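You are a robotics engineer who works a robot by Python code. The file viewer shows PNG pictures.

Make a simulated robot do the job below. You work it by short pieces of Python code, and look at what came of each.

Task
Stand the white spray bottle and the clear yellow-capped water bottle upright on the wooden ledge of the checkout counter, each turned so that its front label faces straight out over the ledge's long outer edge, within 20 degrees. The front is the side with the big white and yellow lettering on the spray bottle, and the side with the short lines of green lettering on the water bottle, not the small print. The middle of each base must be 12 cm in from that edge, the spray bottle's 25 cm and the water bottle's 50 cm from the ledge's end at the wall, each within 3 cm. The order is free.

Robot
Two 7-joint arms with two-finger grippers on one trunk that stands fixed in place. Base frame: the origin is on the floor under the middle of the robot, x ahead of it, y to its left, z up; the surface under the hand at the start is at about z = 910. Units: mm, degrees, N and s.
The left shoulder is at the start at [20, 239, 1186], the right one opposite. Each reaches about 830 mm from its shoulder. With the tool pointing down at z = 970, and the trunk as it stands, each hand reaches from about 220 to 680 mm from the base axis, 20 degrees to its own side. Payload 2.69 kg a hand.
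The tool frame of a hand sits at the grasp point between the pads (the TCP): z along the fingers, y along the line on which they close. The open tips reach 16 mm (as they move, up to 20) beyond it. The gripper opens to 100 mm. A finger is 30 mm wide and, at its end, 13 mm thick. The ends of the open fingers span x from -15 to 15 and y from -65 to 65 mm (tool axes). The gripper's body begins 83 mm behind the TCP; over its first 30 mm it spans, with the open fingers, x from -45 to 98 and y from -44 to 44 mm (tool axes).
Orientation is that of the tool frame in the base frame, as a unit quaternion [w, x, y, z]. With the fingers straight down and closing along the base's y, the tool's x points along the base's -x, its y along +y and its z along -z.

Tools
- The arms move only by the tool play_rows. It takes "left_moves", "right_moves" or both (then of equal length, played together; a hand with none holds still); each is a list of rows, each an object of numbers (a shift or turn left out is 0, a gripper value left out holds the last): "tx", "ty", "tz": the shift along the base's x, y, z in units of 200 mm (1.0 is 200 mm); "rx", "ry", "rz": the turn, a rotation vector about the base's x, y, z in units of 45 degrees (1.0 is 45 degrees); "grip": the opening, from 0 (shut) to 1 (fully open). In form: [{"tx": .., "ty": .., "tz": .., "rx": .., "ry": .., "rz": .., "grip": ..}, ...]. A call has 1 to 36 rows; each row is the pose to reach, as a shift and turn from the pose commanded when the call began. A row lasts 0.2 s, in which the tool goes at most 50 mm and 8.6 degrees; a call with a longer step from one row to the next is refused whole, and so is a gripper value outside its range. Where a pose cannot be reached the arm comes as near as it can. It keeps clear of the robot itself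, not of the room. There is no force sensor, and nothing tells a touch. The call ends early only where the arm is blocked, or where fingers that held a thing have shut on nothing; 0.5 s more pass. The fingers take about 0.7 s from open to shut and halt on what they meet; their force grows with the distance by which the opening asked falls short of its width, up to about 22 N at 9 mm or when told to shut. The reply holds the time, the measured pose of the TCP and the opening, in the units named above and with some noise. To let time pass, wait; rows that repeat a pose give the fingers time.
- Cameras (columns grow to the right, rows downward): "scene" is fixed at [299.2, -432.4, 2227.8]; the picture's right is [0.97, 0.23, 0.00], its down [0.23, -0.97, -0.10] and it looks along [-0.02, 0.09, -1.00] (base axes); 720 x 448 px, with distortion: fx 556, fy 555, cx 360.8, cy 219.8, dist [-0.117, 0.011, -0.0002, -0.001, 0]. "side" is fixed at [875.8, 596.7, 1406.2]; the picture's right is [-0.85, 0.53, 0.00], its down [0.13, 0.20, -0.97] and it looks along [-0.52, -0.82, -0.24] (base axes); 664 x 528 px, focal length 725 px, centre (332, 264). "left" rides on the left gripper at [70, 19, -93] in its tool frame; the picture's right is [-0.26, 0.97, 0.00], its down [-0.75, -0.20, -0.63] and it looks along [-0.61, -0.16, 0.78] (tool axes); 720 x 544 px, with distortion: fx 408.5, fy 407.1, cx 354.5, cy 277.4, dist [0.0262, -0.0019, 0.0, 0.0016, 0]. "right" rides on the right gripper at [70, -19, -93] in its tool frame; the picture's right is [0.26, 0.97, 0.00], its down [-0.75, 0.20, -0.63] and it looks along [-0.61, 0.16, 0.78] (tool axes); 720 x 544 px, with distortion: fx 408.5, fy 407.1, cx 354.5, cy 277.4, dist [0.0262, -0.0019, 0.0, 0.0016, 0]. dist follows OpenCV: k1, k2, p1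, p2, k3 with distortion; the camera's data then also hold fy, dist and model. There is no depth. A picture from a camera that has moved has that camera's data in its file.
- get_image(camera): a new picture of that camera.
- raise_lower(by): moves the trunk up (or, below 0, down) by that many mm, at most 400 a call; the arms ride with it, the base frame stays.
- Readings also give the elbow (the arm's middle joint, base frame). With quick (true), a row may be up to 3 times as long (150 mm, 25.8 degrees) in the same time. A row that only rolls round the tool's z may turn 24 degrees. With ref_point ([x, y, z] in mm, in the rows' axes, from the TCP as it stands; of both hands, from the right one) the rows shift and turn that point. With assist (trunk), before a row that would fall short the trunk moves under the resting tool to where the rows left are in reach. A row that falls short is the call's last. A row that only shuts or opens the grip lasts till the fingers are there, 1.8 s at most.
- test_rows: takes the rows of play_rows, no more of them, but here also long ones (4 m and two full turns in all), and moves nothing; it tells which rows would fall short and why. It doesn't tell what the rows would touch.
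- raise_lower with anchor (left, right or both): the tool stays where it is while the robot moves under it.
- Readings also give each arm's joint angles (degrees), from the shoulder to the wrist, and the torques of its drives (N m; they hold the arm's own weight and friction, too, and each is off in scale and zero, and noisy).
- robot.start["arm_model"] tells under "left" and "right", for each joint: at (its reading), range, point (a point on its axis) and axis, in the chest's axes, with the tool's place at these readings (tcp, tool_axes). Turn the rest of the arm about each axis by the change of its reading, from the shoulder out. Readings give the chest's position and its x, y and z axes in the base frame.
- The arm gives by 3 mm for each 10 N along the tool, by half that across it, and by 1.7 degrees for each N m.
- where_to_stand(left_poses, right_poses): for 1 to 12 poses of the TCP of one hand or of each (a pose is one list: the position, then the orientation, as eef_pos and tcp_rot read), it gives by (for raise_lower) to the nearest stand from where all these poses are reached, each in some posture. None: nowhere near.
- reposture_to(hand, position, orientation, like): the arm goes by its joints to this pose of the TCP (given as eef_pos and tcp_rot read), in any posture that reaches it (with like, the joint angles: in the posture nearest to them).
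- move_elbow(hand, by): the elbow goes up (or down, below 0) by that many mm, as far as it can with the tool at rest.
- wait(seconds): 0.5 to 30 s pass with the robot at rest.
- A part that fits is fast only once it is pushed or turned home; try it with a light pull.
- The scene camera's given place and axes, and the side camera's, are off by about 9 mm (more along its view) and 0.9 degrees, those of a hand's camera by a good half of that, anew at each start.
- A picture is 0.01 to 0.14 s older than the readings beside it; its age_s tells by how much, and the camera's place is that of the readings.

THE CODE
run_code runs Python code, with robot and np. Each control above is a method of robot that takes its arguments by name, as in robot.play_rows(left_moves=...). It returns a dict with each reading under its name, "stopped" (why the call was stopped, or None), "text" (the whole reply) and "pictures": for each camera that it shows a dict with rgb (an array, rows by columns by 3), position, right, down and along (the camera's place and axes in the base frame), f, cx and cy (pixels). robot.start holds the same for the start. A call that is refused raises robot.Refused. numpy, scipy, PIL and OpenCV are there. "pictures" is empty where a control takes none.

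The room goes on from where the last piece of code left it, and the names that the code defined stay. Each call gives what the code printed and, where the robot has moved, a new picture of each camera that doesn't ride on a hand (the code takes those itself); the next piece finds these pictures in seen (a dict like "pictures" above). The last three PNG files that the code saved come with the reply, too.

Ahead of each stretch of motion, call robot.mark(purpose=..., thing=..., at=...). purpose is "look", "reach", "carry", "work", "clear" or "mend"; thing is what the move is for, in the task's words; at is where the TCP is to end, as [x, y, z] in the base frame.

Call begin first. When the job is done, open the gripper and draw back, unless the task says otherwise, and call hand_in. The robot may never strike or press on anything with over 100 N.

Request:
begin()

```text
The code runs in /workdir/runs/start0.
t: 0.0
left_eef_pos: [426.3, -57.7, 1281.4]
left_tcp_rot: [0.0, 0.0, 1.0, 0.001]
left_width: 100.0
left_joint angles: [152.2, -14.2, 42.3, 57.1, -9.6, -92.4, 42.9]
left_joint torques: [12.14, 6.48, 1.04, -5.44, -0.03, -0.12, -0.02]
left_elbow: [183.2, 138.8, 1447.4]
right_eef_pos: [381.1, -458.2, 1254.6]
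right_tcp_rot: [0.0, 0.0, 1.0, 0.002]
right_width: 100.3
right_joint angles: [170.7, 10.6, -28.5, 87.5, -4.2, -78.6, -29.1]
right_joint torques: [8.4, -6.15, 0.81, -6.56, -0.01, -0.08, 0.01]
right_elbow: [95.0, -313.3, 1493.9]
trunk travel left (down, up): [-413.0, 277.0]
chest position: [19.4, -0.4, 1186.0]
chest axes: [[0.9999, -0.0002, -0.0172], [0.0002, 1.0, 0.0001], [0.0172, -0.0001, 0.9999]]
at 0 s; pictures: scene, side
```

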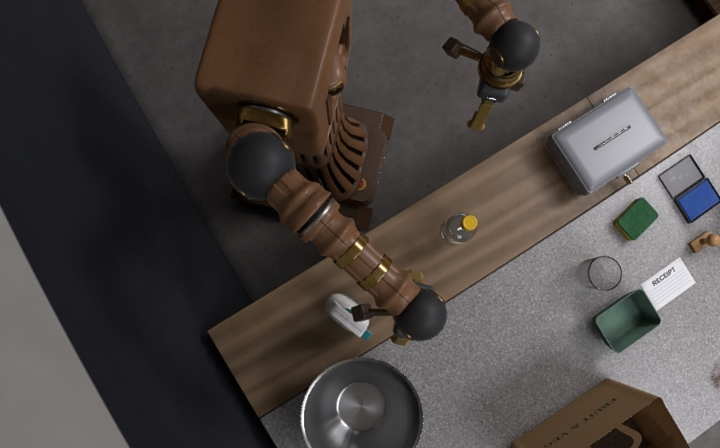

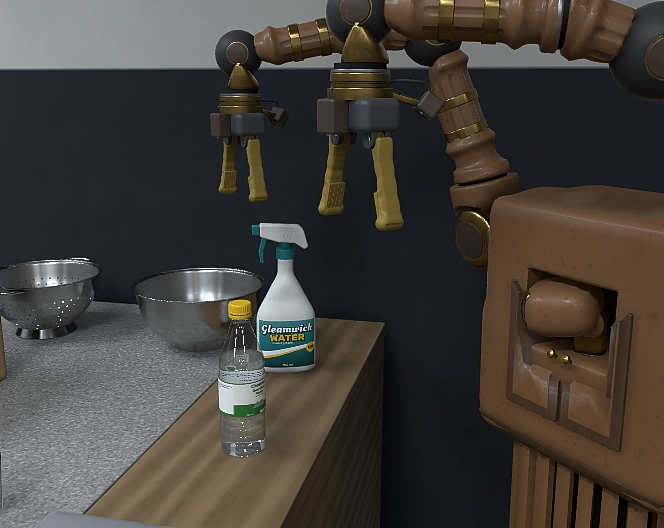

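```python
import cv2, json
from PIL import Image
print(robot.start.keys())
print(robot.start['arm_model'])
print([m for m in dir(robot) if not m.startswith('_')])
P={}
for c in ['scene','side','left','right']:
    r=robot.get_image(camera=c)
    p=r['pictures'][c]; P[c]=p
    print(c,{k:v for k,v in p.items() if k!='rgb'})
def up(img,box,s,name):
    x0,y0,x1,y1=box
    im=cv2.resize(np.ascontiguousarray(img[y0:y1,x0:x1]),None,fx=s,fy=s,interpolation=cv2.INTER_CUBIC)
    Image.fromarray(im).save(name)
up(P['scene']['rgb'],(0,0,720,448),2,'scene.png')
Image.fromarray(P['left']['rgb']).save('left.png')
Image.fromarray(P['right']['rgb']).save('right.png')
```

```text
dict_keys(['stopped', 'text', 't', 'left_eef_pos', 'left_tcp_rot', 'left_width', 'left_joint angles', 'left_joint torques', 'left_elbow', 'right_eef_pos', 'right_tcp_rot', 'right_width', 'right_joint angles', 'right_joint torques', 'right_elbow', 'trunk travel left (down, up)', 'chest position', 'chest axes', 'pictures', 'arm_model'])
{'left': {'at': [152.22, -14.18, 42.3, 57.14, -9.57, -92.39, 42.94], 'range': [[-66.0, 170.0], [-23.0, 147.0], [-147.0, 147.0], [2.0, 144.0], [-164.0, 164.0], [-115.0, 115.0], [-172.0, 172.0]], 'point': [[-0.4, 169.9, 0.4], [-0.4, 238.9, 0.4], [41.9, 215.2, 84.1], [157.8, 140.7, 265.2], [228.7, 80.2, 300.7], [376.3, -57.6, 314.0], [378.2, -57.5, 259.1]], 'axis': [[0.0, -1.0, 0.0001], [-0.8926, 0.0, 0.4508], [-0.4371, 0.2449, -0.8654], [0.6824, 0.7171, -0.1418], [-0.7293, 0.681, -0.0658], [-0.6811, -0.7318, -0.0244], [-0.0343, -0.0014, 0.9994]], 'slides': [False, False, False, False, False, False, False], 'tcp': [383.4, -57.3, 109.1], 'tool_axes': [[-0.9994, 0.0004, -0.0343], [0.0004, 1.0, 0.0014], [0.0343, 0.0014, -0.9994]]}, 'right': {'at': [170.74, 10.63, -28.48, 87.45, -4.24,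 -78.57, -29.11], 'range': [[-66.0, 170.0], [-23.0, 147.0], [-147.0, 147.0], [2.0, 144.0], [-164.0, 164.0], [-115.0, 115.0], [-172.0, 172.0]], 'point': [[-0.4, -169.7, 0.4], [-0.4, -238.7, 0.4], [13.3, -256.6, 94.5], [70.5, -312.0, 307.7], [155.7, -362.2, 320.5], [330.3, -458.7, 286.1], [332.2, -458.5, 231.1]], 'axis': [[0.0, -1.0, 0.0001], [0.9896, 0.0, -0.144], [0.1415, -0.1844, 0.9726], [0.4953, 0.8639, 0.0918], [0.8626, -0.4764, -0.1701], [-0.4863, -0.8736, -0.0189], [0.0341, 0.0027, -0.9994]], 'slides': [False, False, False, False, False, False, False], 'tcp': [337.3, -458.1, 81.2], 'tool_axes': [[-0.9994, 0.0001, -0.0341], [0.0, 1.0, 0.0027], [0.0341, 0.0027, -0.9994]]}}
['Refused', 'start']
scene {'position': array([ 299.2, -432.4, 2227.8]), 'right': array([0.9722, 0.2341, 0.    ]), 'down': array([ 0.2331, -0.9678, -0.095 ]), 'along': array([-0.0222,  0.0923, -0.9955]), 'f': 556.0, 'cx': 360.8, 'cy': 219.8, 'fy': 555.0, 'dist': array([-0.117 ,  0.011 , -0.0002, -0.001 ,  0.    ]), 'model': 'radial', 'age_s': 0.065}
side {'position': array([ 875.8,  596.7, 1406.2]), 'right': array([-0.8464,  0.5326,  0.    ]), 'down': array([ 0.1277,  0.2029, -0.9708]), 'along': array([-0.517 , -0.8217, -0.2398]), 'f': 725.3, 'cx': 332.0, 'cy': 264.0, 'age_s': 0.105}
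left {'position': array([ 357.3,  -38.2, 1372.3]), 'right': array([0.2584, 0.966 , 0.0024]), 'down': array([ 0.7506, -0.2023,  0.629 ]), 'along': array([ 0.6082, -0.1608, -0.7774]), 'f': 408.5, 'cx': 354.5, 'cy': 277.4, 'fy': 407.1, 'dist': array([ 0.0262, -0.0019,  0.    ,  0.0016,  0.    ]), 'model': 'radial', 'age_s': 0.027}
right {'position': array([ 310.1, -477.4, 1346.9]), 'right': array([-0.2577,  0.9662,  0.0023]), 'down': array([0.7497, 0.1985, 0.6314]), 'along': array([ 0.6097,  0.1644, -0.7755]), 'f': 408.5, 'cx': 354.5, 'cy': 277.4, 'fy': 407.1, 'dist': array([ 0.0262, -0.0019,  0.    ,  0.0016,  0.    ]), 'model': 'radial', 'age_s': 0.039}
at 0 s; pictures: scene.png, left.png, right.png
```

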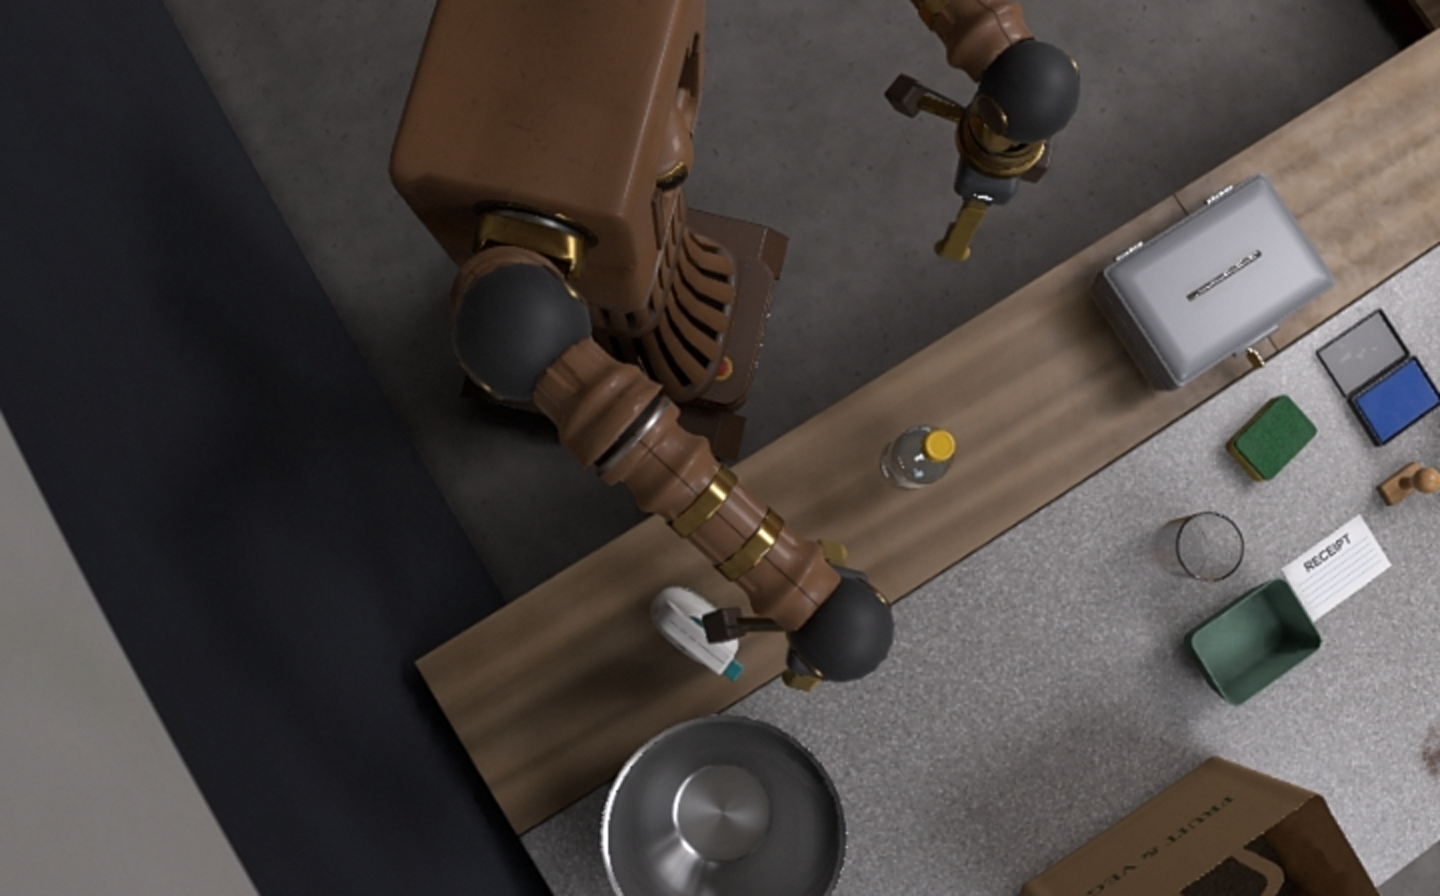

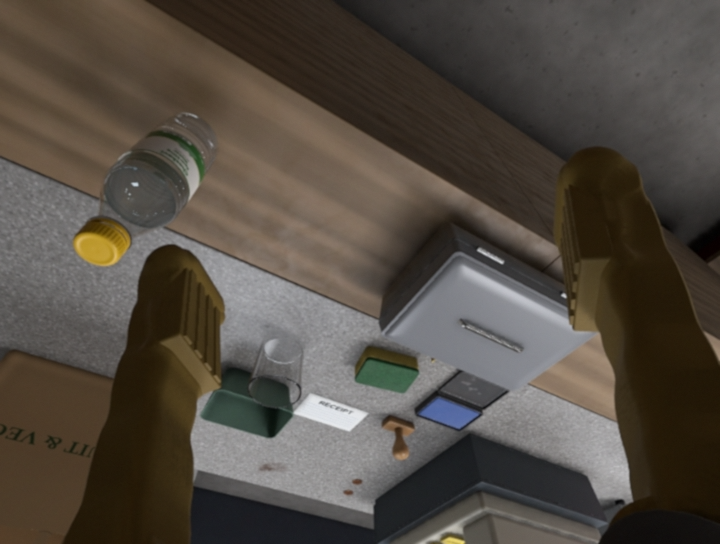

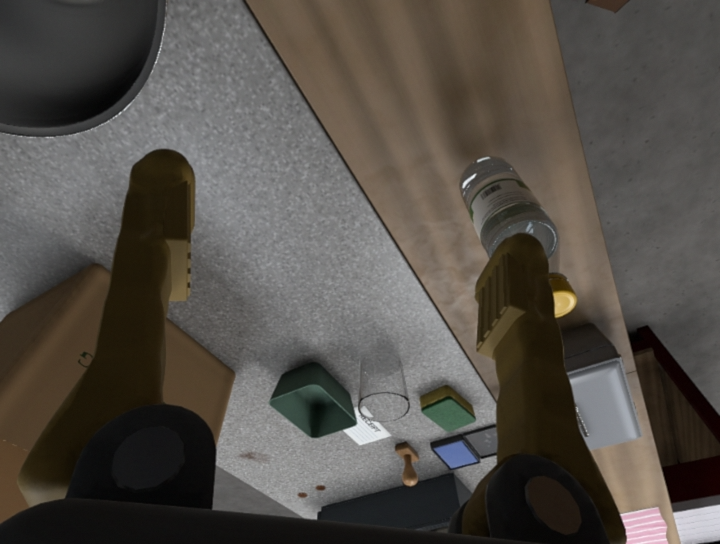

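```python
up(P['side']['rgb'],(200,210,400,470),5,'a.png')
up(P['left']['rgb'],(50,90,250,290),5,'b.png')
up(P['right']['rgb'],(430,140,610,330),5,'c.png')
```

```text
at 0 s; pictures: a.png, b.png, c.png
```

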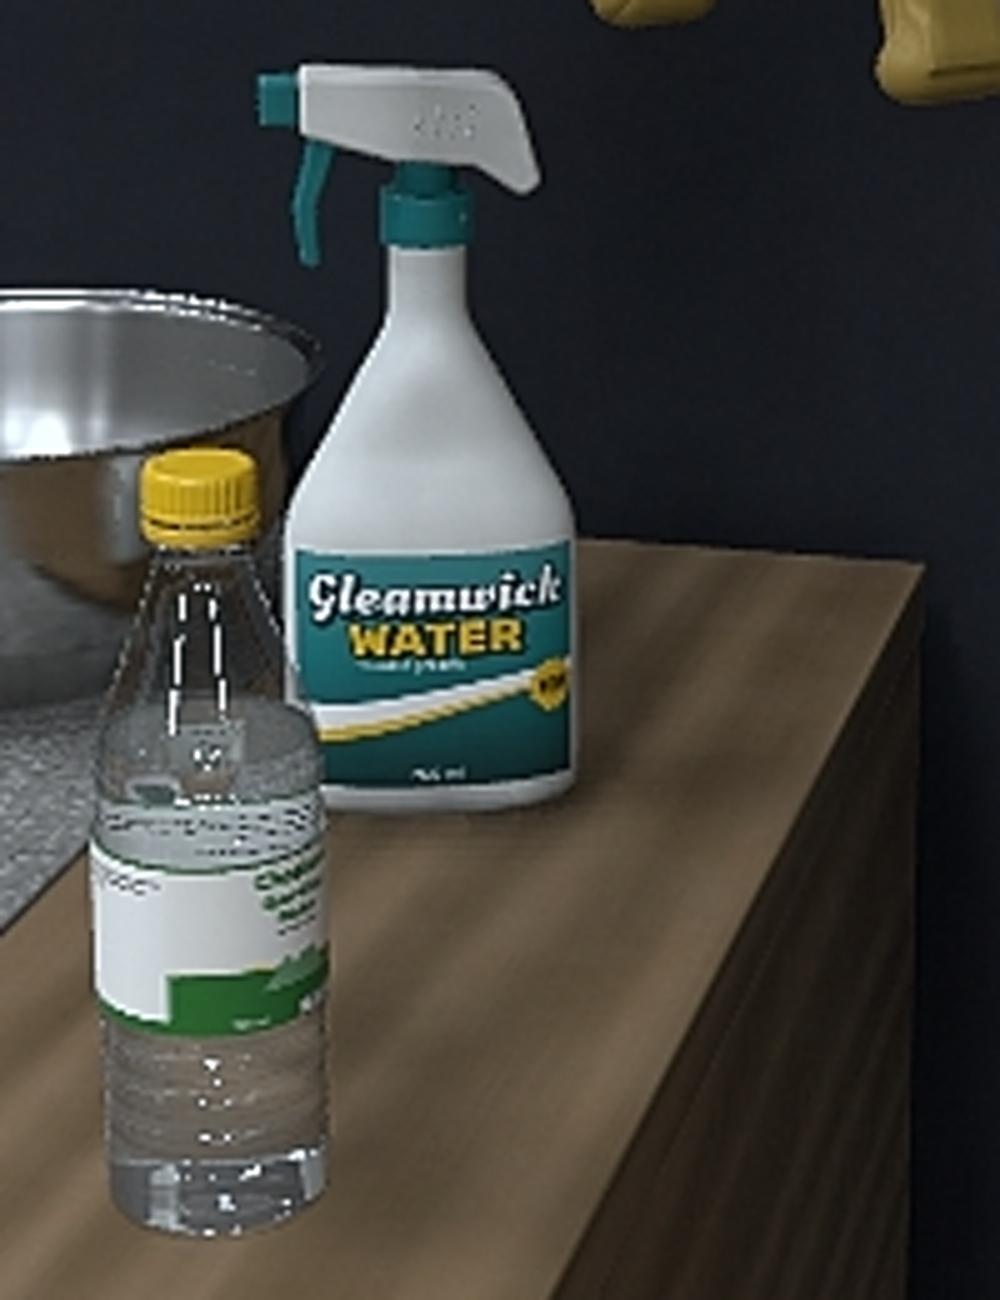

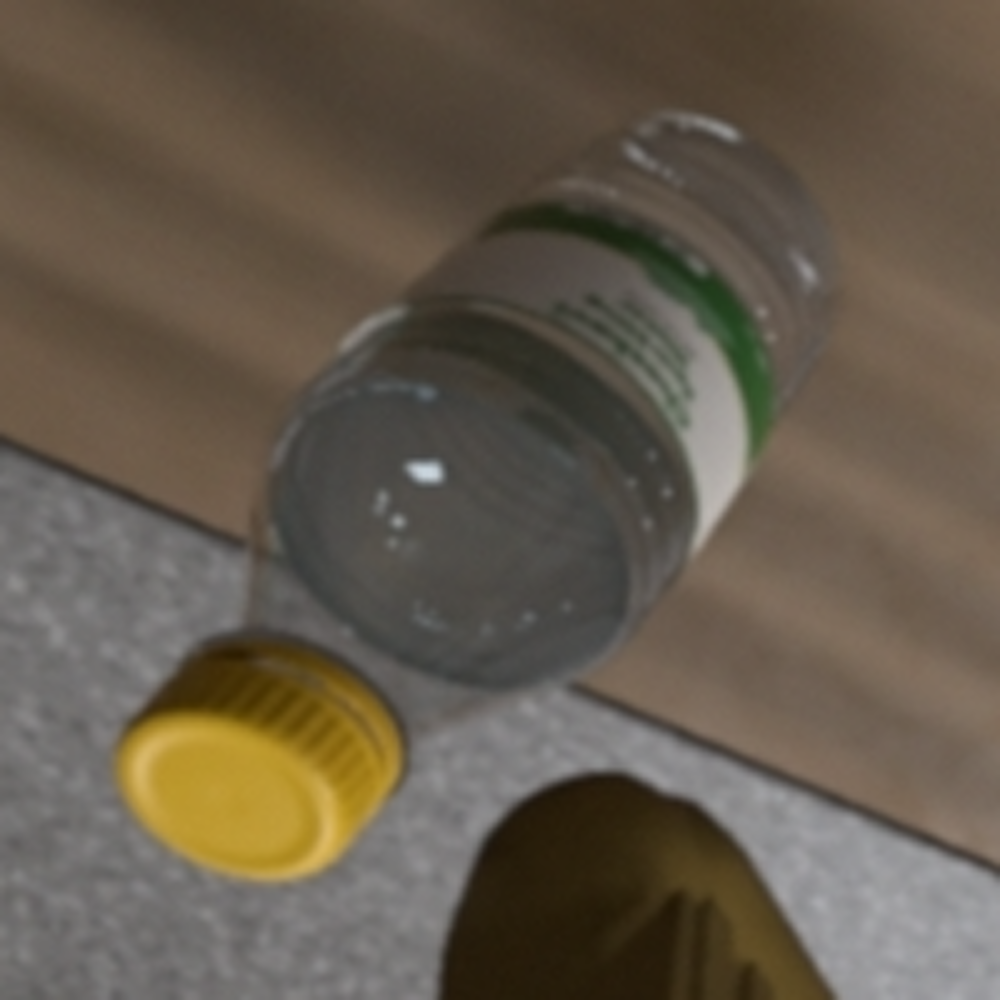

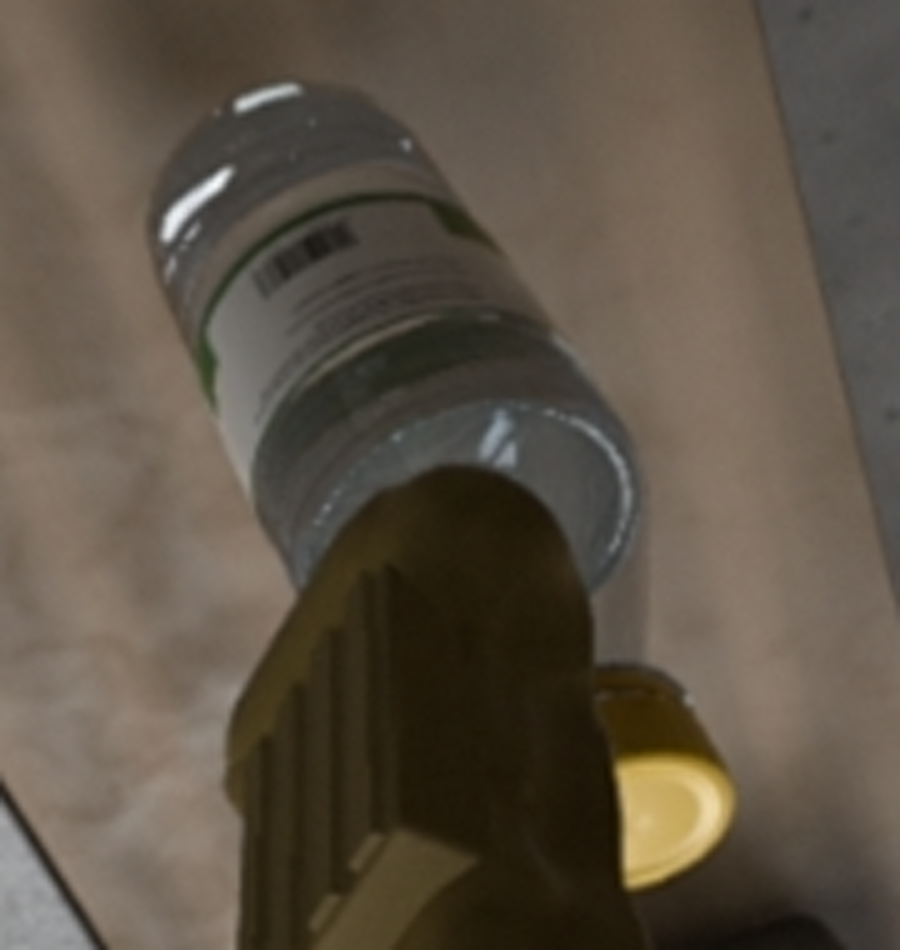

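```python
from scipy.spatial.transform import Rotation as Rot
from scipy.optimize import least_squares
np.set_printoptions(precision=1,suppress=True)
def KD(p):
    return np.array([[p['f'],0,p['cx']],[0,p.get('fy',p['f']),p['cy']],[0,0,1.]]), np.array(p.get('dist',np.zeros(5)),float)
def RM(p):
    M=np.array([p['right'],p['down'],p['along']],float).T
    u,s,vt=np.linalg.svd(M); return u@vt
def ray(p,uv):
    K,D=KD(p)
    n=cv2.undistortPointsIter(np.array([[uv]],float),K,D,None,None,(3,100,1e-9))[0,0]
    d=RM(p)@np.array([n[0],n[1],1]); return np.array(p['position'],float),d/np.linalg.norm(d)
def onz(p,uv,z):
    o,d=ray(p,uv); return o+d*(z-o[2])/d[2]
def proj(p,X):
    K,D=KD(p); X=np.atleast_2d(X).astype(float)
    c=(X-p['position'])@RM(p)
    return cv2.projectPoints(c,np.zeros(3),np.zeros(3),K,D)[0][:,0]
def tri(obs):
    A=np.zeros((3,3));b=np.zeros(3);rs=[]
    for p,uv in obs:
        o,d=ray(p,uv);M=np.eye(3)-np.outer(d,d);A+=M;b+=M@o;rs.append((o,M))
    X=np.linalg.solve(A,b)
    return X,[round(float(np.linalg.norm(M@(X-o))),1) for o,M in rs]
S,D_,L,R=P['scene'],P['side'],P['left'],P['right']
print('cap',tri([(S,(469.5,222)),(D_,(239.3,302.3)),(L,(96,249.5)),(R,(558,304))]))
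print('corner',tri([(S,(207.5,331)),(D_,(384.5,322.5))]))
for z in (910,930):
    print(z)
    for uv in [(207.5,331),(300,276),(400,214),(540,127.5),(700,27),(260,417),(450,300),(600,203),(710,126)]: print(' S',uv,onz(S,uv,z))
    for uv in [(384.5,322.5),(310,469),(316,317.5),(200,396)]: print(' D',uv,onz(D_,uv,z))
up(S['rgb'],(190,250,400,448),5,'a.png')
up(D_['rgb'],(0,200,420,528),3,'b.png')
up(S['rgb'],(400,60,720,360),4,'c.png')
```

```text
cap (array([ 480.8, -275.8, 1116.8]), [10.2, 3.9, 2.3, 5.6])
corner (array([ -34.6, -650.1,  890.4]), [10.7, 10.7])
910
 S (207.5, 331) [ -20.8 -652.7  910. ]
 S (300, 276) [ 161.4 -473.8  910. ]
 S (400, 214) [ 357.4 -274.8  910. ]
 S (540, 127.5) [645.1  15.2 910. ]
 S (700, 27) [1020.1  396.3  910. ]
 S (260, 417) [ 149.1 -818.1  910. ]
 S (450, 300) [ 519.3 -446.2  910. ]
 S (600, 203) [ 828.9 -133.1  910. ]
 S (710, 126) [1083.3  134.3  910. ]
 D (384.5, 322.5) [ -10.3 -599.5  910. ]
 D (310, 469) [ 436.5 -156.5  910. ]
 D (316, 317.5) [  96.7 -707.6  910. ]
 D (200, 396) [ 471.  -453.8  910. ]
930
 S (207.5, 331) [ -16.  -649.3  930. ]
 S (300, 276) [ 163.5 -473.2  930. ]
 S (400, 214) [ 356.5 -277.1  930. ]
 S (540, 127.5) [639.8   8.4 930. ]
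 S (700, 27) [1009.1  383.8  930. ]
 S (260, 417) [ 151.4 -812.2  930. ]
 S (450, 300) [ 516. -446.  930.]
 S (600, 203) [ 820.9 -137.6  930. ]
 S (710, 126) [1071.4  125.7  930. ]
 D (384.5, 322.5) [  25.5 -551.3  930. ]
 D (310, 469) [ 454.2 -126.2  930. ]
 D (316, 317.5) [ 128.1 -655.   930. ]
 D (200, 396) [ 487.3 -411.5  930. ]
at 0 s; pictures: a.png, b.png, c.png
```

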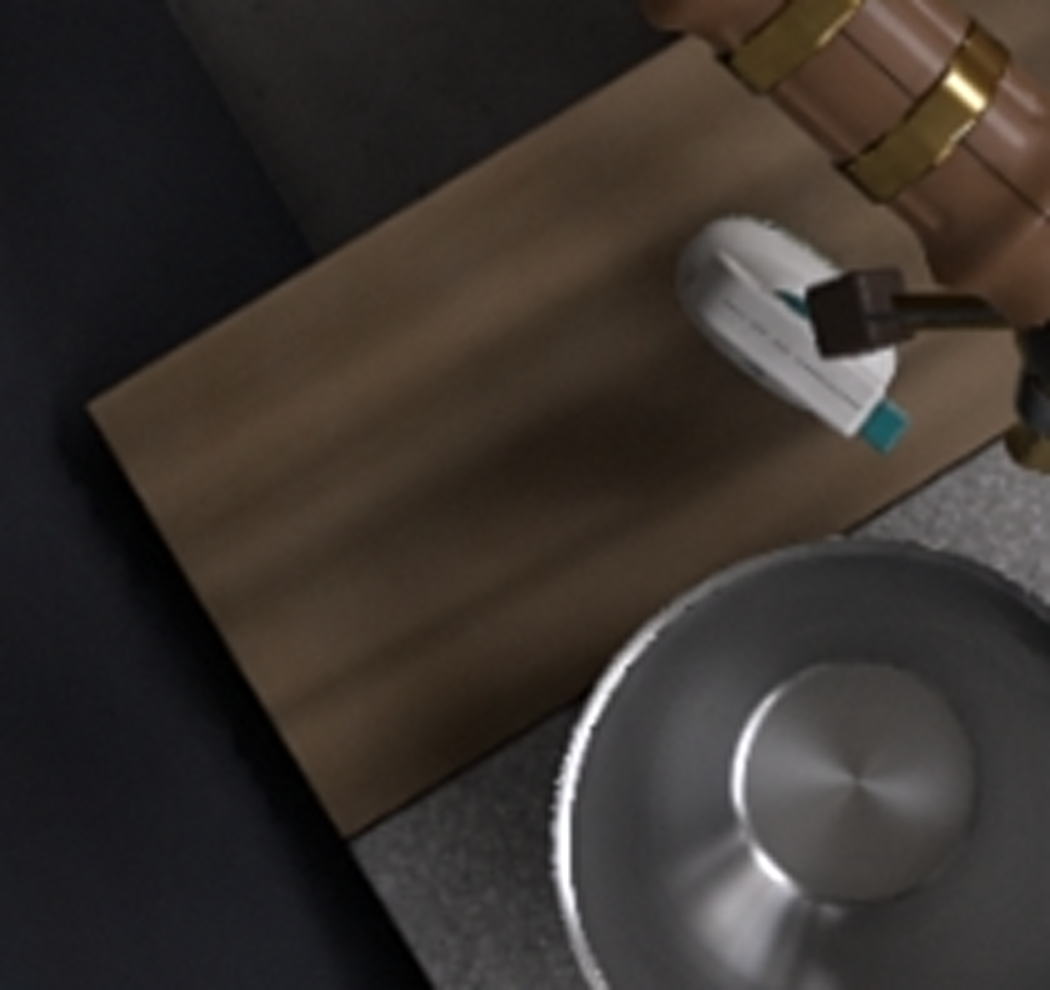

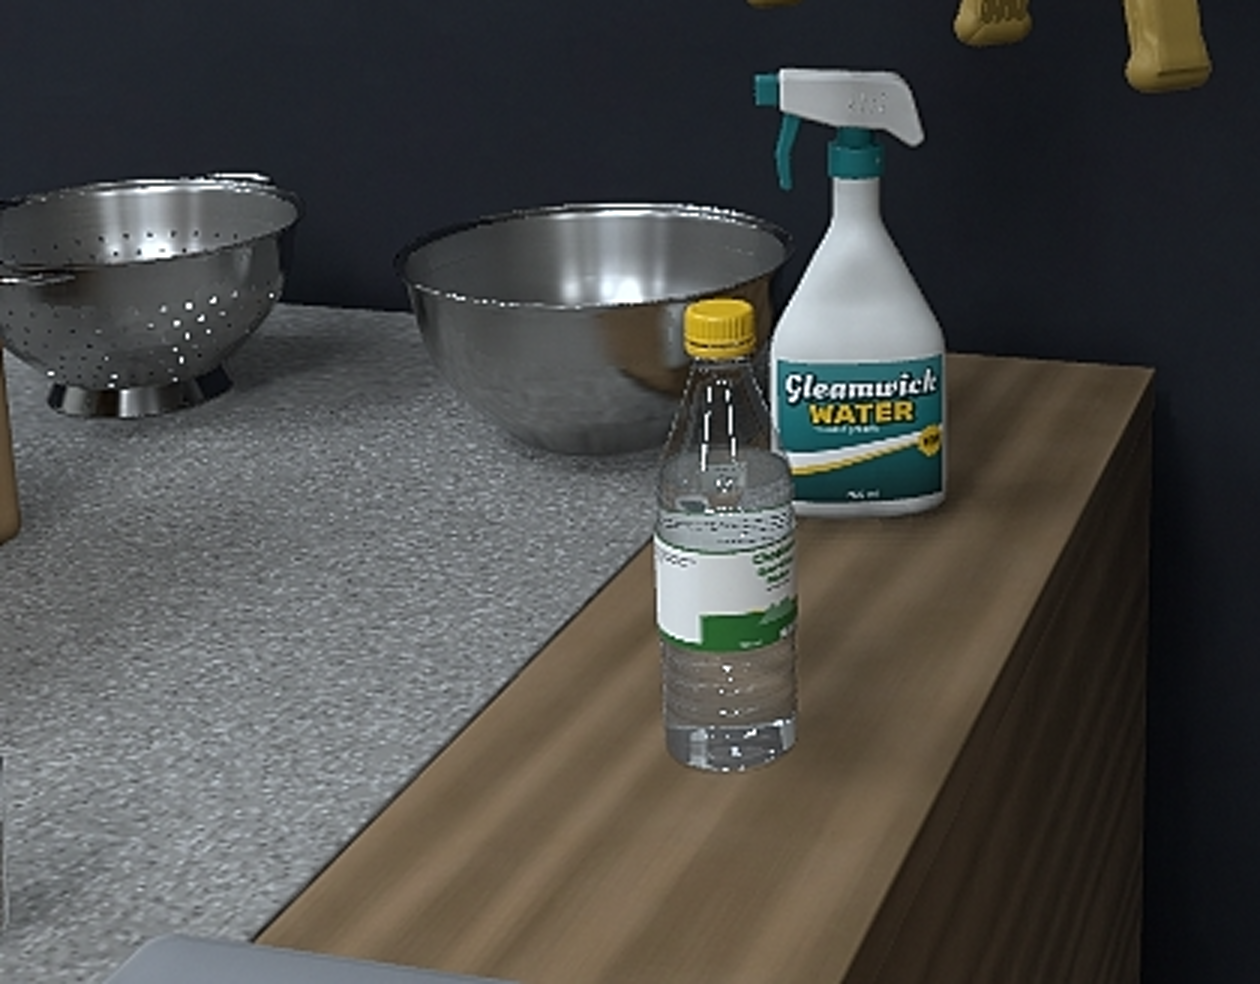

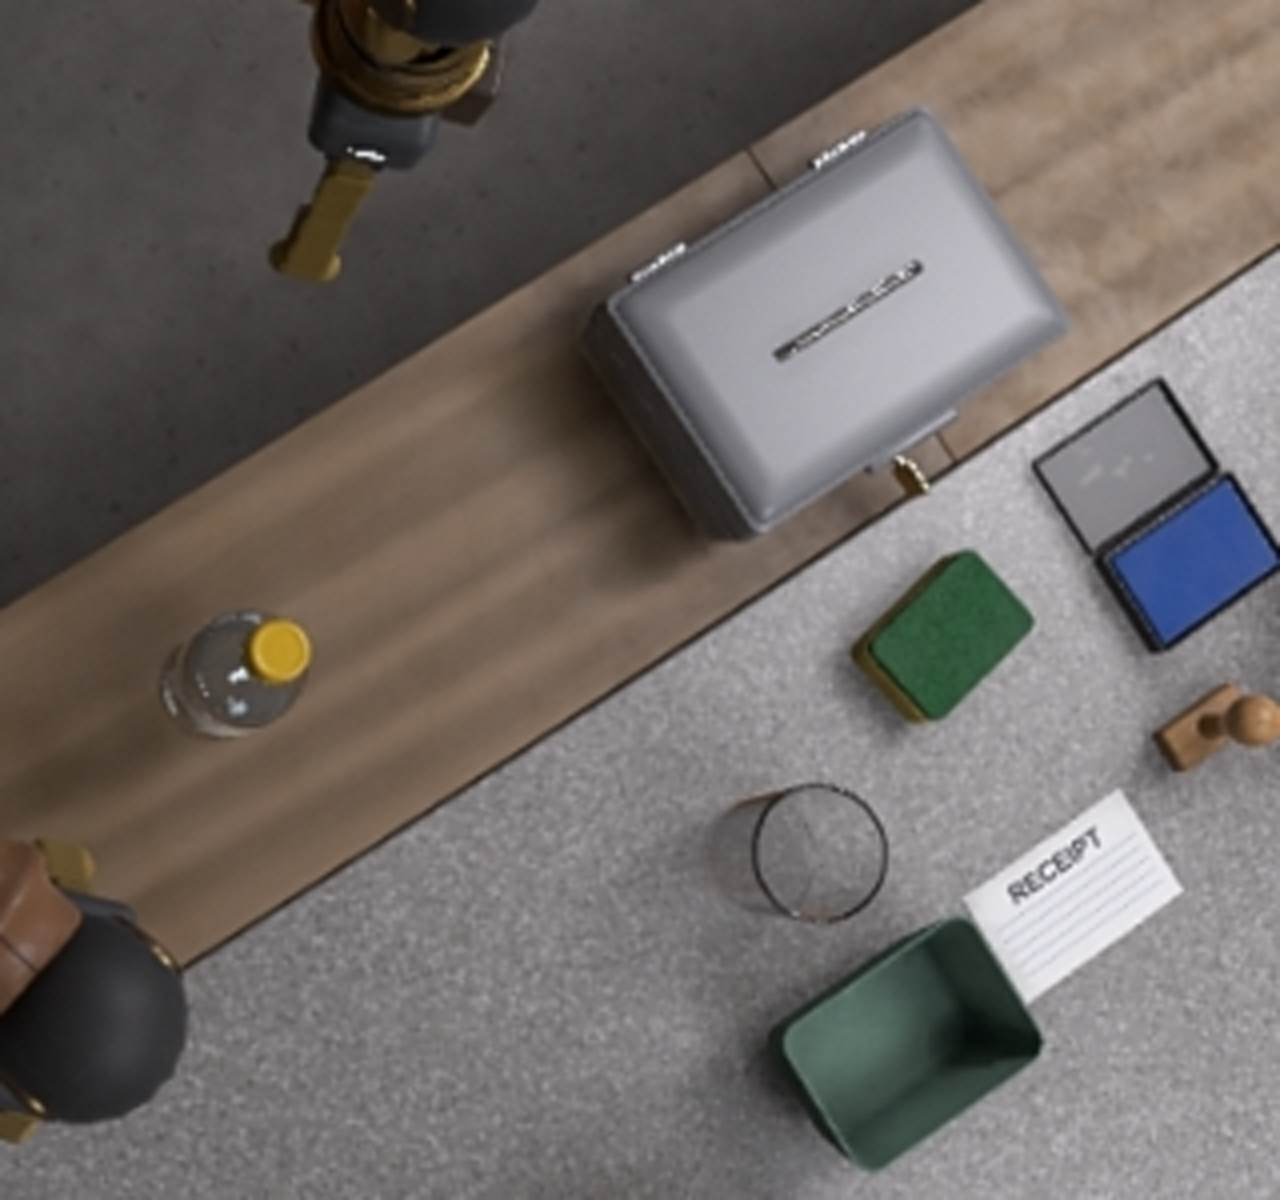

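```python
up(L['rgb'],(190,290,540,490),4,'a.png')
up(R['rgb'],(260,340,520,510),5,'b.png')
up(D_['rgb'],(200,80,450,260),5,'c.png')
```

```text
at 0 s; pictures: a.png, b.png, c.png
```

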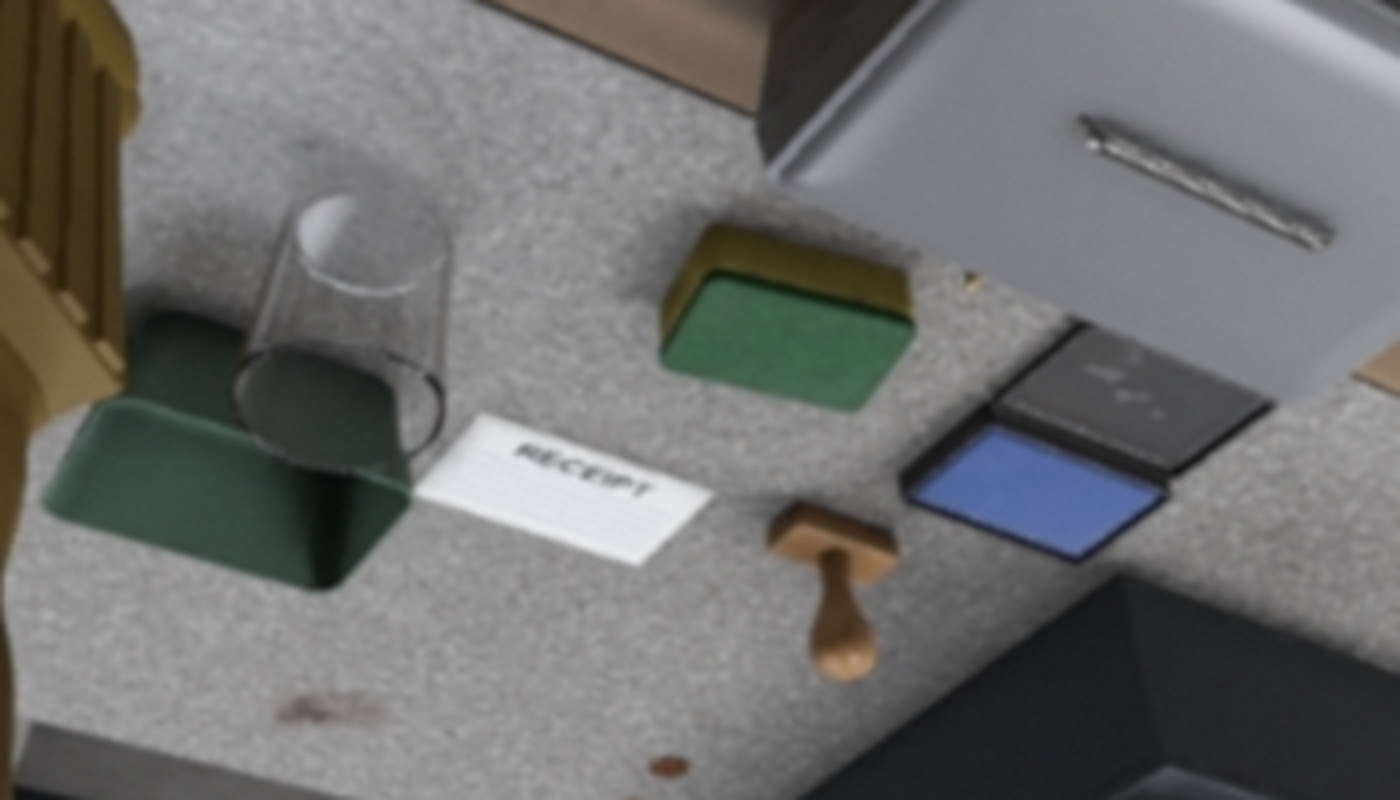

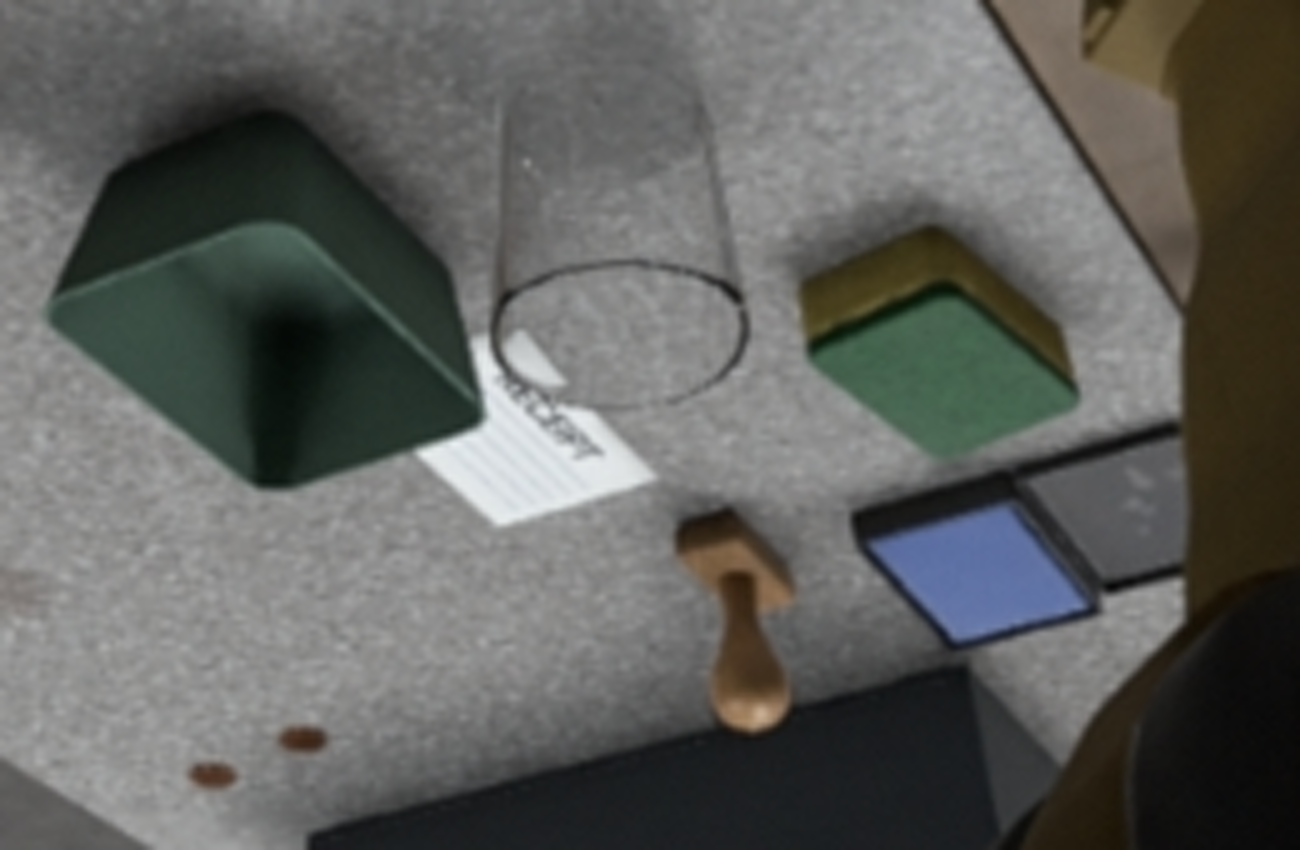

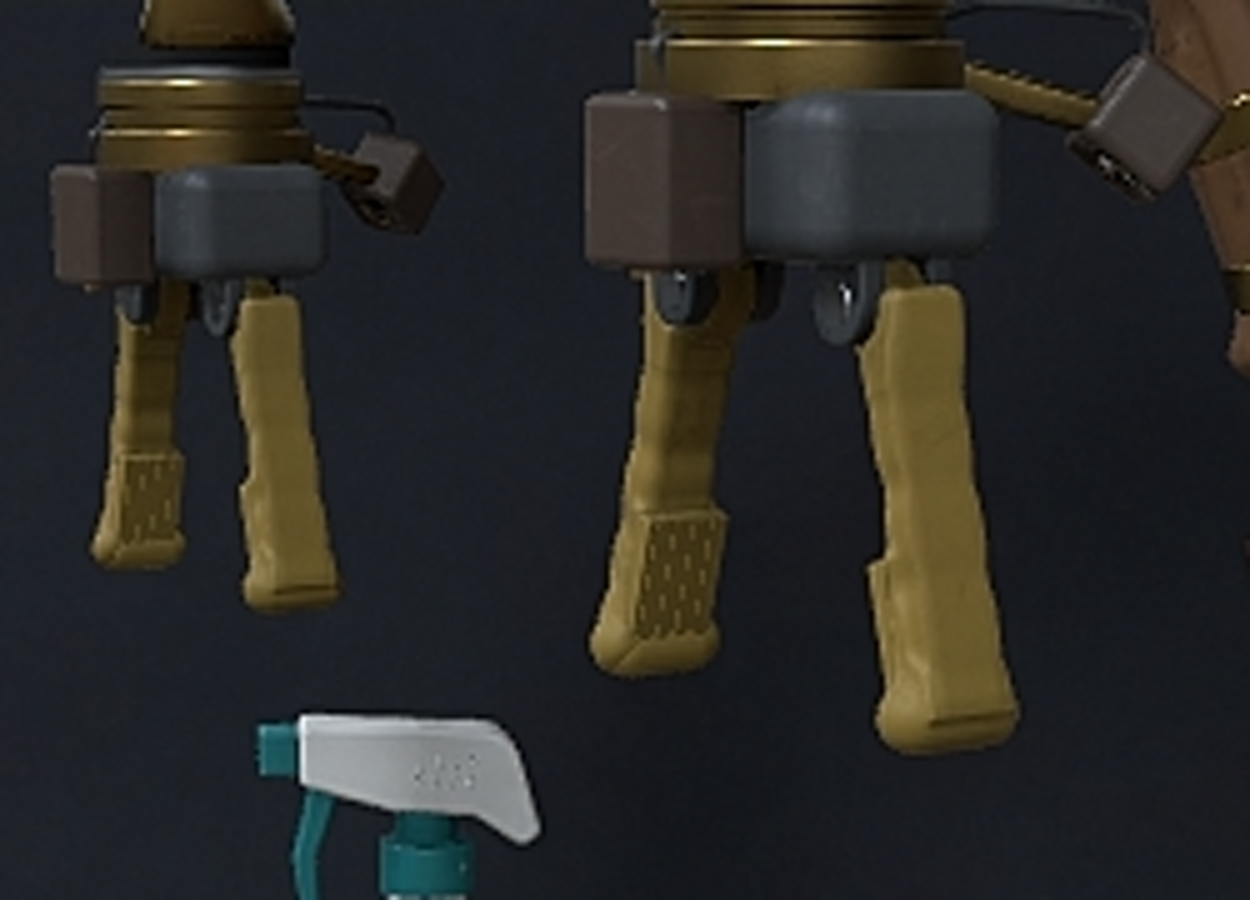

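```python
from scipy.ndimage import map_coordinates, gaussian_filter
def Z(x0,y0,s): return lambda X,Y:(x0+X/s-0.5,y0+Y/s-0.5)
zs=Z(400,60,4); zl=Z(190,290,4); zr=Z(260,340,5); zd=Z(200,80,5); zs2=Z(190,250,5)
def edgepts(img,a,b,n=10,w=5,mode='grad'):
    g=gaussian_filter(img.astype(float),(0.7,0.7,0))
    a=np.array(a,float);b=np.array(b,float);t=(b-a)/np.linalg.norm(b-a);nn=np.array([-t[1],t[0]])
    out=[]
    for s in np.linspace(0,1,n):
        c=a+(b-a)*s; ks=np.arange(-w,w+.01,.1)
        pr=np.zeros((len(ks),3))
        for d in np.arange(-3,3.1,1):
            q=c+ks[:,None]*nn+d*t
            for ch in range(3): pr[:,ch]+=map_coordinates(g[...,ch],[q[:,1],q[:,0]],order=3,mode='nearest')
        if mode=='grad': sc=np.linalg.norm(np.gradient(pr,axis=0),axis=1)
        else: sc=-pr.sum(1)
        out.append(c+ks[np.argmax(sc)]*nn)
    return np.array(out)
E={}
E['scene','outer']=np.vstack([edgepts(S['rgb'],(213,328),(320,262),6,3),edgepts(S['rgb'],(380,226),(670,45),10,3)])
E['scene','inner']=np.vstack([edgepts(S['rgb'],(266,414),(300,393),3,3,'dark'),edgepts(S['rgb'],(452,299),(612,195),6,3,'dark'),edgepts(S['rgb'],(650,168),(712,127),3,3,'dark')])
E['scene','end']=edgepts(S['rgb'],(211,337),(257,412),6,3)
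E['side','outer']=edgepts(D_['rgb'],(381,329),(283,522),8,3)
E['side','inner']=edgepts(D_['rgb'],(212,384),(92,506),6,3,'dark')
E['side','end']=edgepts(D_['rgb'],(322,318),(378,322),5,3)
E['left','outer']=edgepts(L['rgb'],(165,13),(435,211),8,6)
E['left','inner']=np.vstack([edgepts(L['rgb'],(6,159),(90,196),3,4,'dark'),edgepts(L['rgb'],(215,249),(370,315),5,4,'dark')])
E['right','outer']=np.vstack([edgepts(R['rgb'],(551,8),(622,305),8,5),edgepts(R['rgb'],(646,410),(668,500),3,5)])
E['right','inner']=edgepts(R['rgb'],(250,9),(470,360),8,4,'dark')
ims=[]
for c in P:
    im=P[c]['rgb'].copy()
    for (cc,k),v in E.items():
        if cc==c:
            for q in v: cv2.circle(im,tuple(int(round(x)) for x in q),2,(255,0,0),-1)
    o=np.zeros((544,720,3),np.uint8);o[:im.shape[0],:im.shape[1]]=im;ims.append(o)
Image.fromarray(np.vstack([np.hstack(ims[:2]),np.hstack(ims[2:])])).save('a.png')
PT={
'cap':{'scene':zs(281,648),'side':(239.3,302.3),'left':(96,249),'right':(558.5,303.5)},
'rc1':{'scene':zs(1118,789),'left':zl(716,493),'right':zr(657,478)},
'rc2':{'scene':zs(1184,888),'left':zl(639,566),'right':zr(498,526)},
'rc3':{'scene':zs(963,897),'left':zl(480,413)},
'ink1':{'scene':zs(1108,563),'left':zl(993,428),'right':zr(1008,499)},
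'ink2':{'scene':zs(1161,641),'left':zl(911,495),'right':zr(866,541)},
'ink3':{'scene':zs(1224,484),'left':zl(1156,492),'right':zr(1089,607)},
'ink4':{'scene':zs(1275,560),'left':zl(1078,556),'right':zr(955,644)},
'stamp':{'scene':zs(1253,720),'left':zl(842,648),'right':zr(751,693)},
'glass':{'scene':zs(820,852),'left':zl(339,408),'right':zr(620,334)},
'coin':{'left':zl(668,767),'right':zr(303,739)},
'nozzle':{'scene':zs2(884,426),'side':zd(277,728)},
}
def TM(r,h): 
    q=r[h+'_tcp_rot']; return np.array(r[h+'_eef_pos'],float),Rot.from_quat([q[1],q[2],q[3],q[0]])
lp,lr=TM(robot.start,'left');rp,rr=TM(robot.start,'right')
KN=[('side',lp+lr.apply([0,57,8]),zd(946,720),1.5),('side',lp+lr.apply([0,-57,8]),zd(654,646),1.5),
    ('side',rp+rr.apply([0,57,8]),zd(292,589),1.5),('side',rp+rr.apply([0,-57,8]),zd(138,549),1.5),
    ('scene',lp+lr.apply([0,-57,8]),zs(305,262),1.5)]
cams=['scene','side','left','right']
def adj(p,x):
    q=dict(p);M=Rot.from_rotvec(np.radians(x[3:])).as_matrix()@RM(p)
    q['position']=p['position']+x[:3];q['right'],q['down'],q['along']=M.T;return q
names=list(PT)
X0=np.concatenate([np.zeros(24),[-25,-645,45,910,238]]+[tri([(P[c],uv) for c,uv in PT[n].items()])[0] for n in names])
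def linres(p,pts,A,t):
    n=np.cross(A-p['position'],t);n/=np.linalg.norm(n)
    return [ray(p,q)[1]@n*p['f'] for q in pts]
def res(x,v=False):
    C={c:adj(P[c],x[6*i:6*i+6]) for i,c in enumerate(cams)};r=[]
    for i,c in enumerate(cams):
        k=1 if i<2 else .55
        r+=list(x[6*i:6*i+3]/(6*k))+list(x[6*i+3:6*i+6]/(.55*k))
    cx,cy,th,z,W=x[24:29];th=np.radians(th)
    t=np.array([np.cos(th),np.sin(th),0]);n=np.array([t[1],-t[0],0]);A=np.array([cx,cy,z])
    r.append((z-910)/5)
    for (c,k),pts in E.items():
        e=linres(C[c],pts,A+(W*n if k=='inner' else 0),n if k=='end' else t)
        if v: print(c,k,np.array(e))
        r+=list(np.array(e)/1.0)
    for j,nm in enumerate(names):
        for c,uv in PT[nm].items():
            e=proj(C[c],x[29+3*j:32+3*j])[0]-uv;r+=list(e/.7)
            if v: print(nm,c,e,x[29+3*j:32+3*j])
    for c,X,uv,s in KN:
        e=proj(C[c],X)[0]-uv;r+=list(e/s)
        if v: print('kn',c,e)
    return np.array(r)
sol=least_squares(res,X0,loss='soft_l1');x=sol.x;res(x,True)
print(x[:24].reshape(4,6));print(x[24:29]);print(np.sqrt(np.diag(np.linalg.inv(sol.jac.T@sol.jac)))[24:32])
C={c:adj(P[c],x[6*i:6*i+6]) for i,c in enumerate(cams)}
```

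```text
scene outer [-0.1 -0.2 -0.2 -0.1 -0.1 -0.1 -0.   0.1 -0.1 -0.1 -0.2 -0.2 -0.1 -0.2
 -0.3 -0.3]
scene inner [ 0.3  0.1 -0.1  0.3  0.2  0.2  0.2  0.1 -0.2 -0.1 -0.  -0.1]
scene end [-0.2 -0.1 -0.1  0.   0.   0. ]
side outer [-0.2 -0.2 -0.  -0.2 -0.3 -0.3 -0.3 -0.5]
side inner [0.1 0.2 0.1 0.3 0.4 0.5]
side end [0.1 0.1 0.1 0.2 0.2]
left outer [-3.7 -3.8 -1.5  7.4 10.5 16.6 18.1 30.4]
left inner [ 0.1  0.   0.  -0.4 -0.4 -0.7 -0.8 -1.1]
right outer [-0.1  0.1  0.1  0.2  0.3  0.2  0.  -0.1 -0.3 -0.2 -0.2]
right inner [ 0.1  0.1  0.1  0.1  0.1 -0.1 -0.1 -0.2]
cap scene [-0.5 -0. ] [ 476.9 -266.4 1128.2]
cap side [ 0.2 -0. ] [ 476.9 -266.4 1128.2]
cap left [0.1 0.3] [ 476.9 -266.4 1128.2]
cap right [-0.  -0.1] [ 476.9 -266.4 1128.2]
rc1 scene [ 0.1 -0.2] [1053.8 -196.6  910.8]
rc1 left [-0.1 -0. ] [1053.8 -196.6  910.8]
rc1 right [-0.1  0. ] [1053.8 -196.6  910.8]
rc2 scene [-0.4  0.5] [1108.4 -249.6  910.8]
rc2 left [ 0.4 -0. ] [1108.4 -249.6  910.8]
rc2 right [0.  0.2] [1108.4 -249.6  910.8]
rc3 scene [-0.5  0.4] [ 962.3 -287.   913.1]
rc3 left [0.4 0.2] [ 962.3 -287.   913.1]
ink1 scene [ 0.3 -1. ] [1018.2  -58.   919.8]
ink1 left [-0.4 -0.3] [1018.2  -58.   919.8]
ink1 right [-0.2  0.2] [1018.2  -58.   919.8]
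ink2 scene [0.1 0.4] [1060.9 -102.4  921.5]
ink2 left [-0.  -0.1] [1060.9 -102.4  921.5]
ink2 right [0.3 0. ] [1060.9 -102.4  921.5]
ink3 scene [-0.  -0.9] [1087.4   10.4  921.1]
ink3 left [-0.2  0.4] [1087.4   10.4  921.1]
ink3 right [-0.2 -0.4] [1087.4   10.4  921.1]
ink4 scene [0.6 0. ] [1131.1  -31.6  922.3]
ink4 left [-0.5  0.1] [1131.1  -31.6  922.3]
ink4 right [ 0.7 -0.4] [1131.1  -31.6  922.3]
stamp scene [ 0.1 -0.2] [1097.7 -147.1  973. ]
stamp left [-0.1 -0.1] [1097.7 -147.1  973. ]
stamp right [-0.1  0.1] [1097.7 -147.1  973. ]
glass scene [-0.  -0.1] [ 827.9 -289.2 1002.1]
glass left [-0.  -0.6] [ 827.9 -289.2 1002.1]
glass right [-0.2  0.6] [ 827.9 -289.2 1002.1]
coin left [-0. -0.] [1320.5 -289.8  912.6]
coin right [-0.  0.] [1320.5 -289.8  912.6]
nozzle scene [0.1 0.1] [ 324.9 -528.1 1177.1]
nozzle side [0.1 0. ] [ 324.9 -528.1 1177.1]
kn side [ 0.3 -0.1]
kn side [ 0.7 -0.4]
kn side [-0.6 -0.4]
kn side [-0.2 -0.8]
kn scene [-0.3 -0.5]
[[-17.7  -0.3   5.    0.9  -0.3  -0.2]
 [ -8.7  -1.3   4.1  -0.1   0.2   0.3]
 [  2.1  -0.2   0.9  -0.6   0.5   0.3]
 [ -1.5   3.2  12.4   0.2  -0.2  -0.1]]
[ -34.2 -631.9   45.   908.6  237.9]
[4.1 4.6 0.2 2.8 1.5 1.6 2.3 1.6]
at 0 s; pictures: a.png
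```

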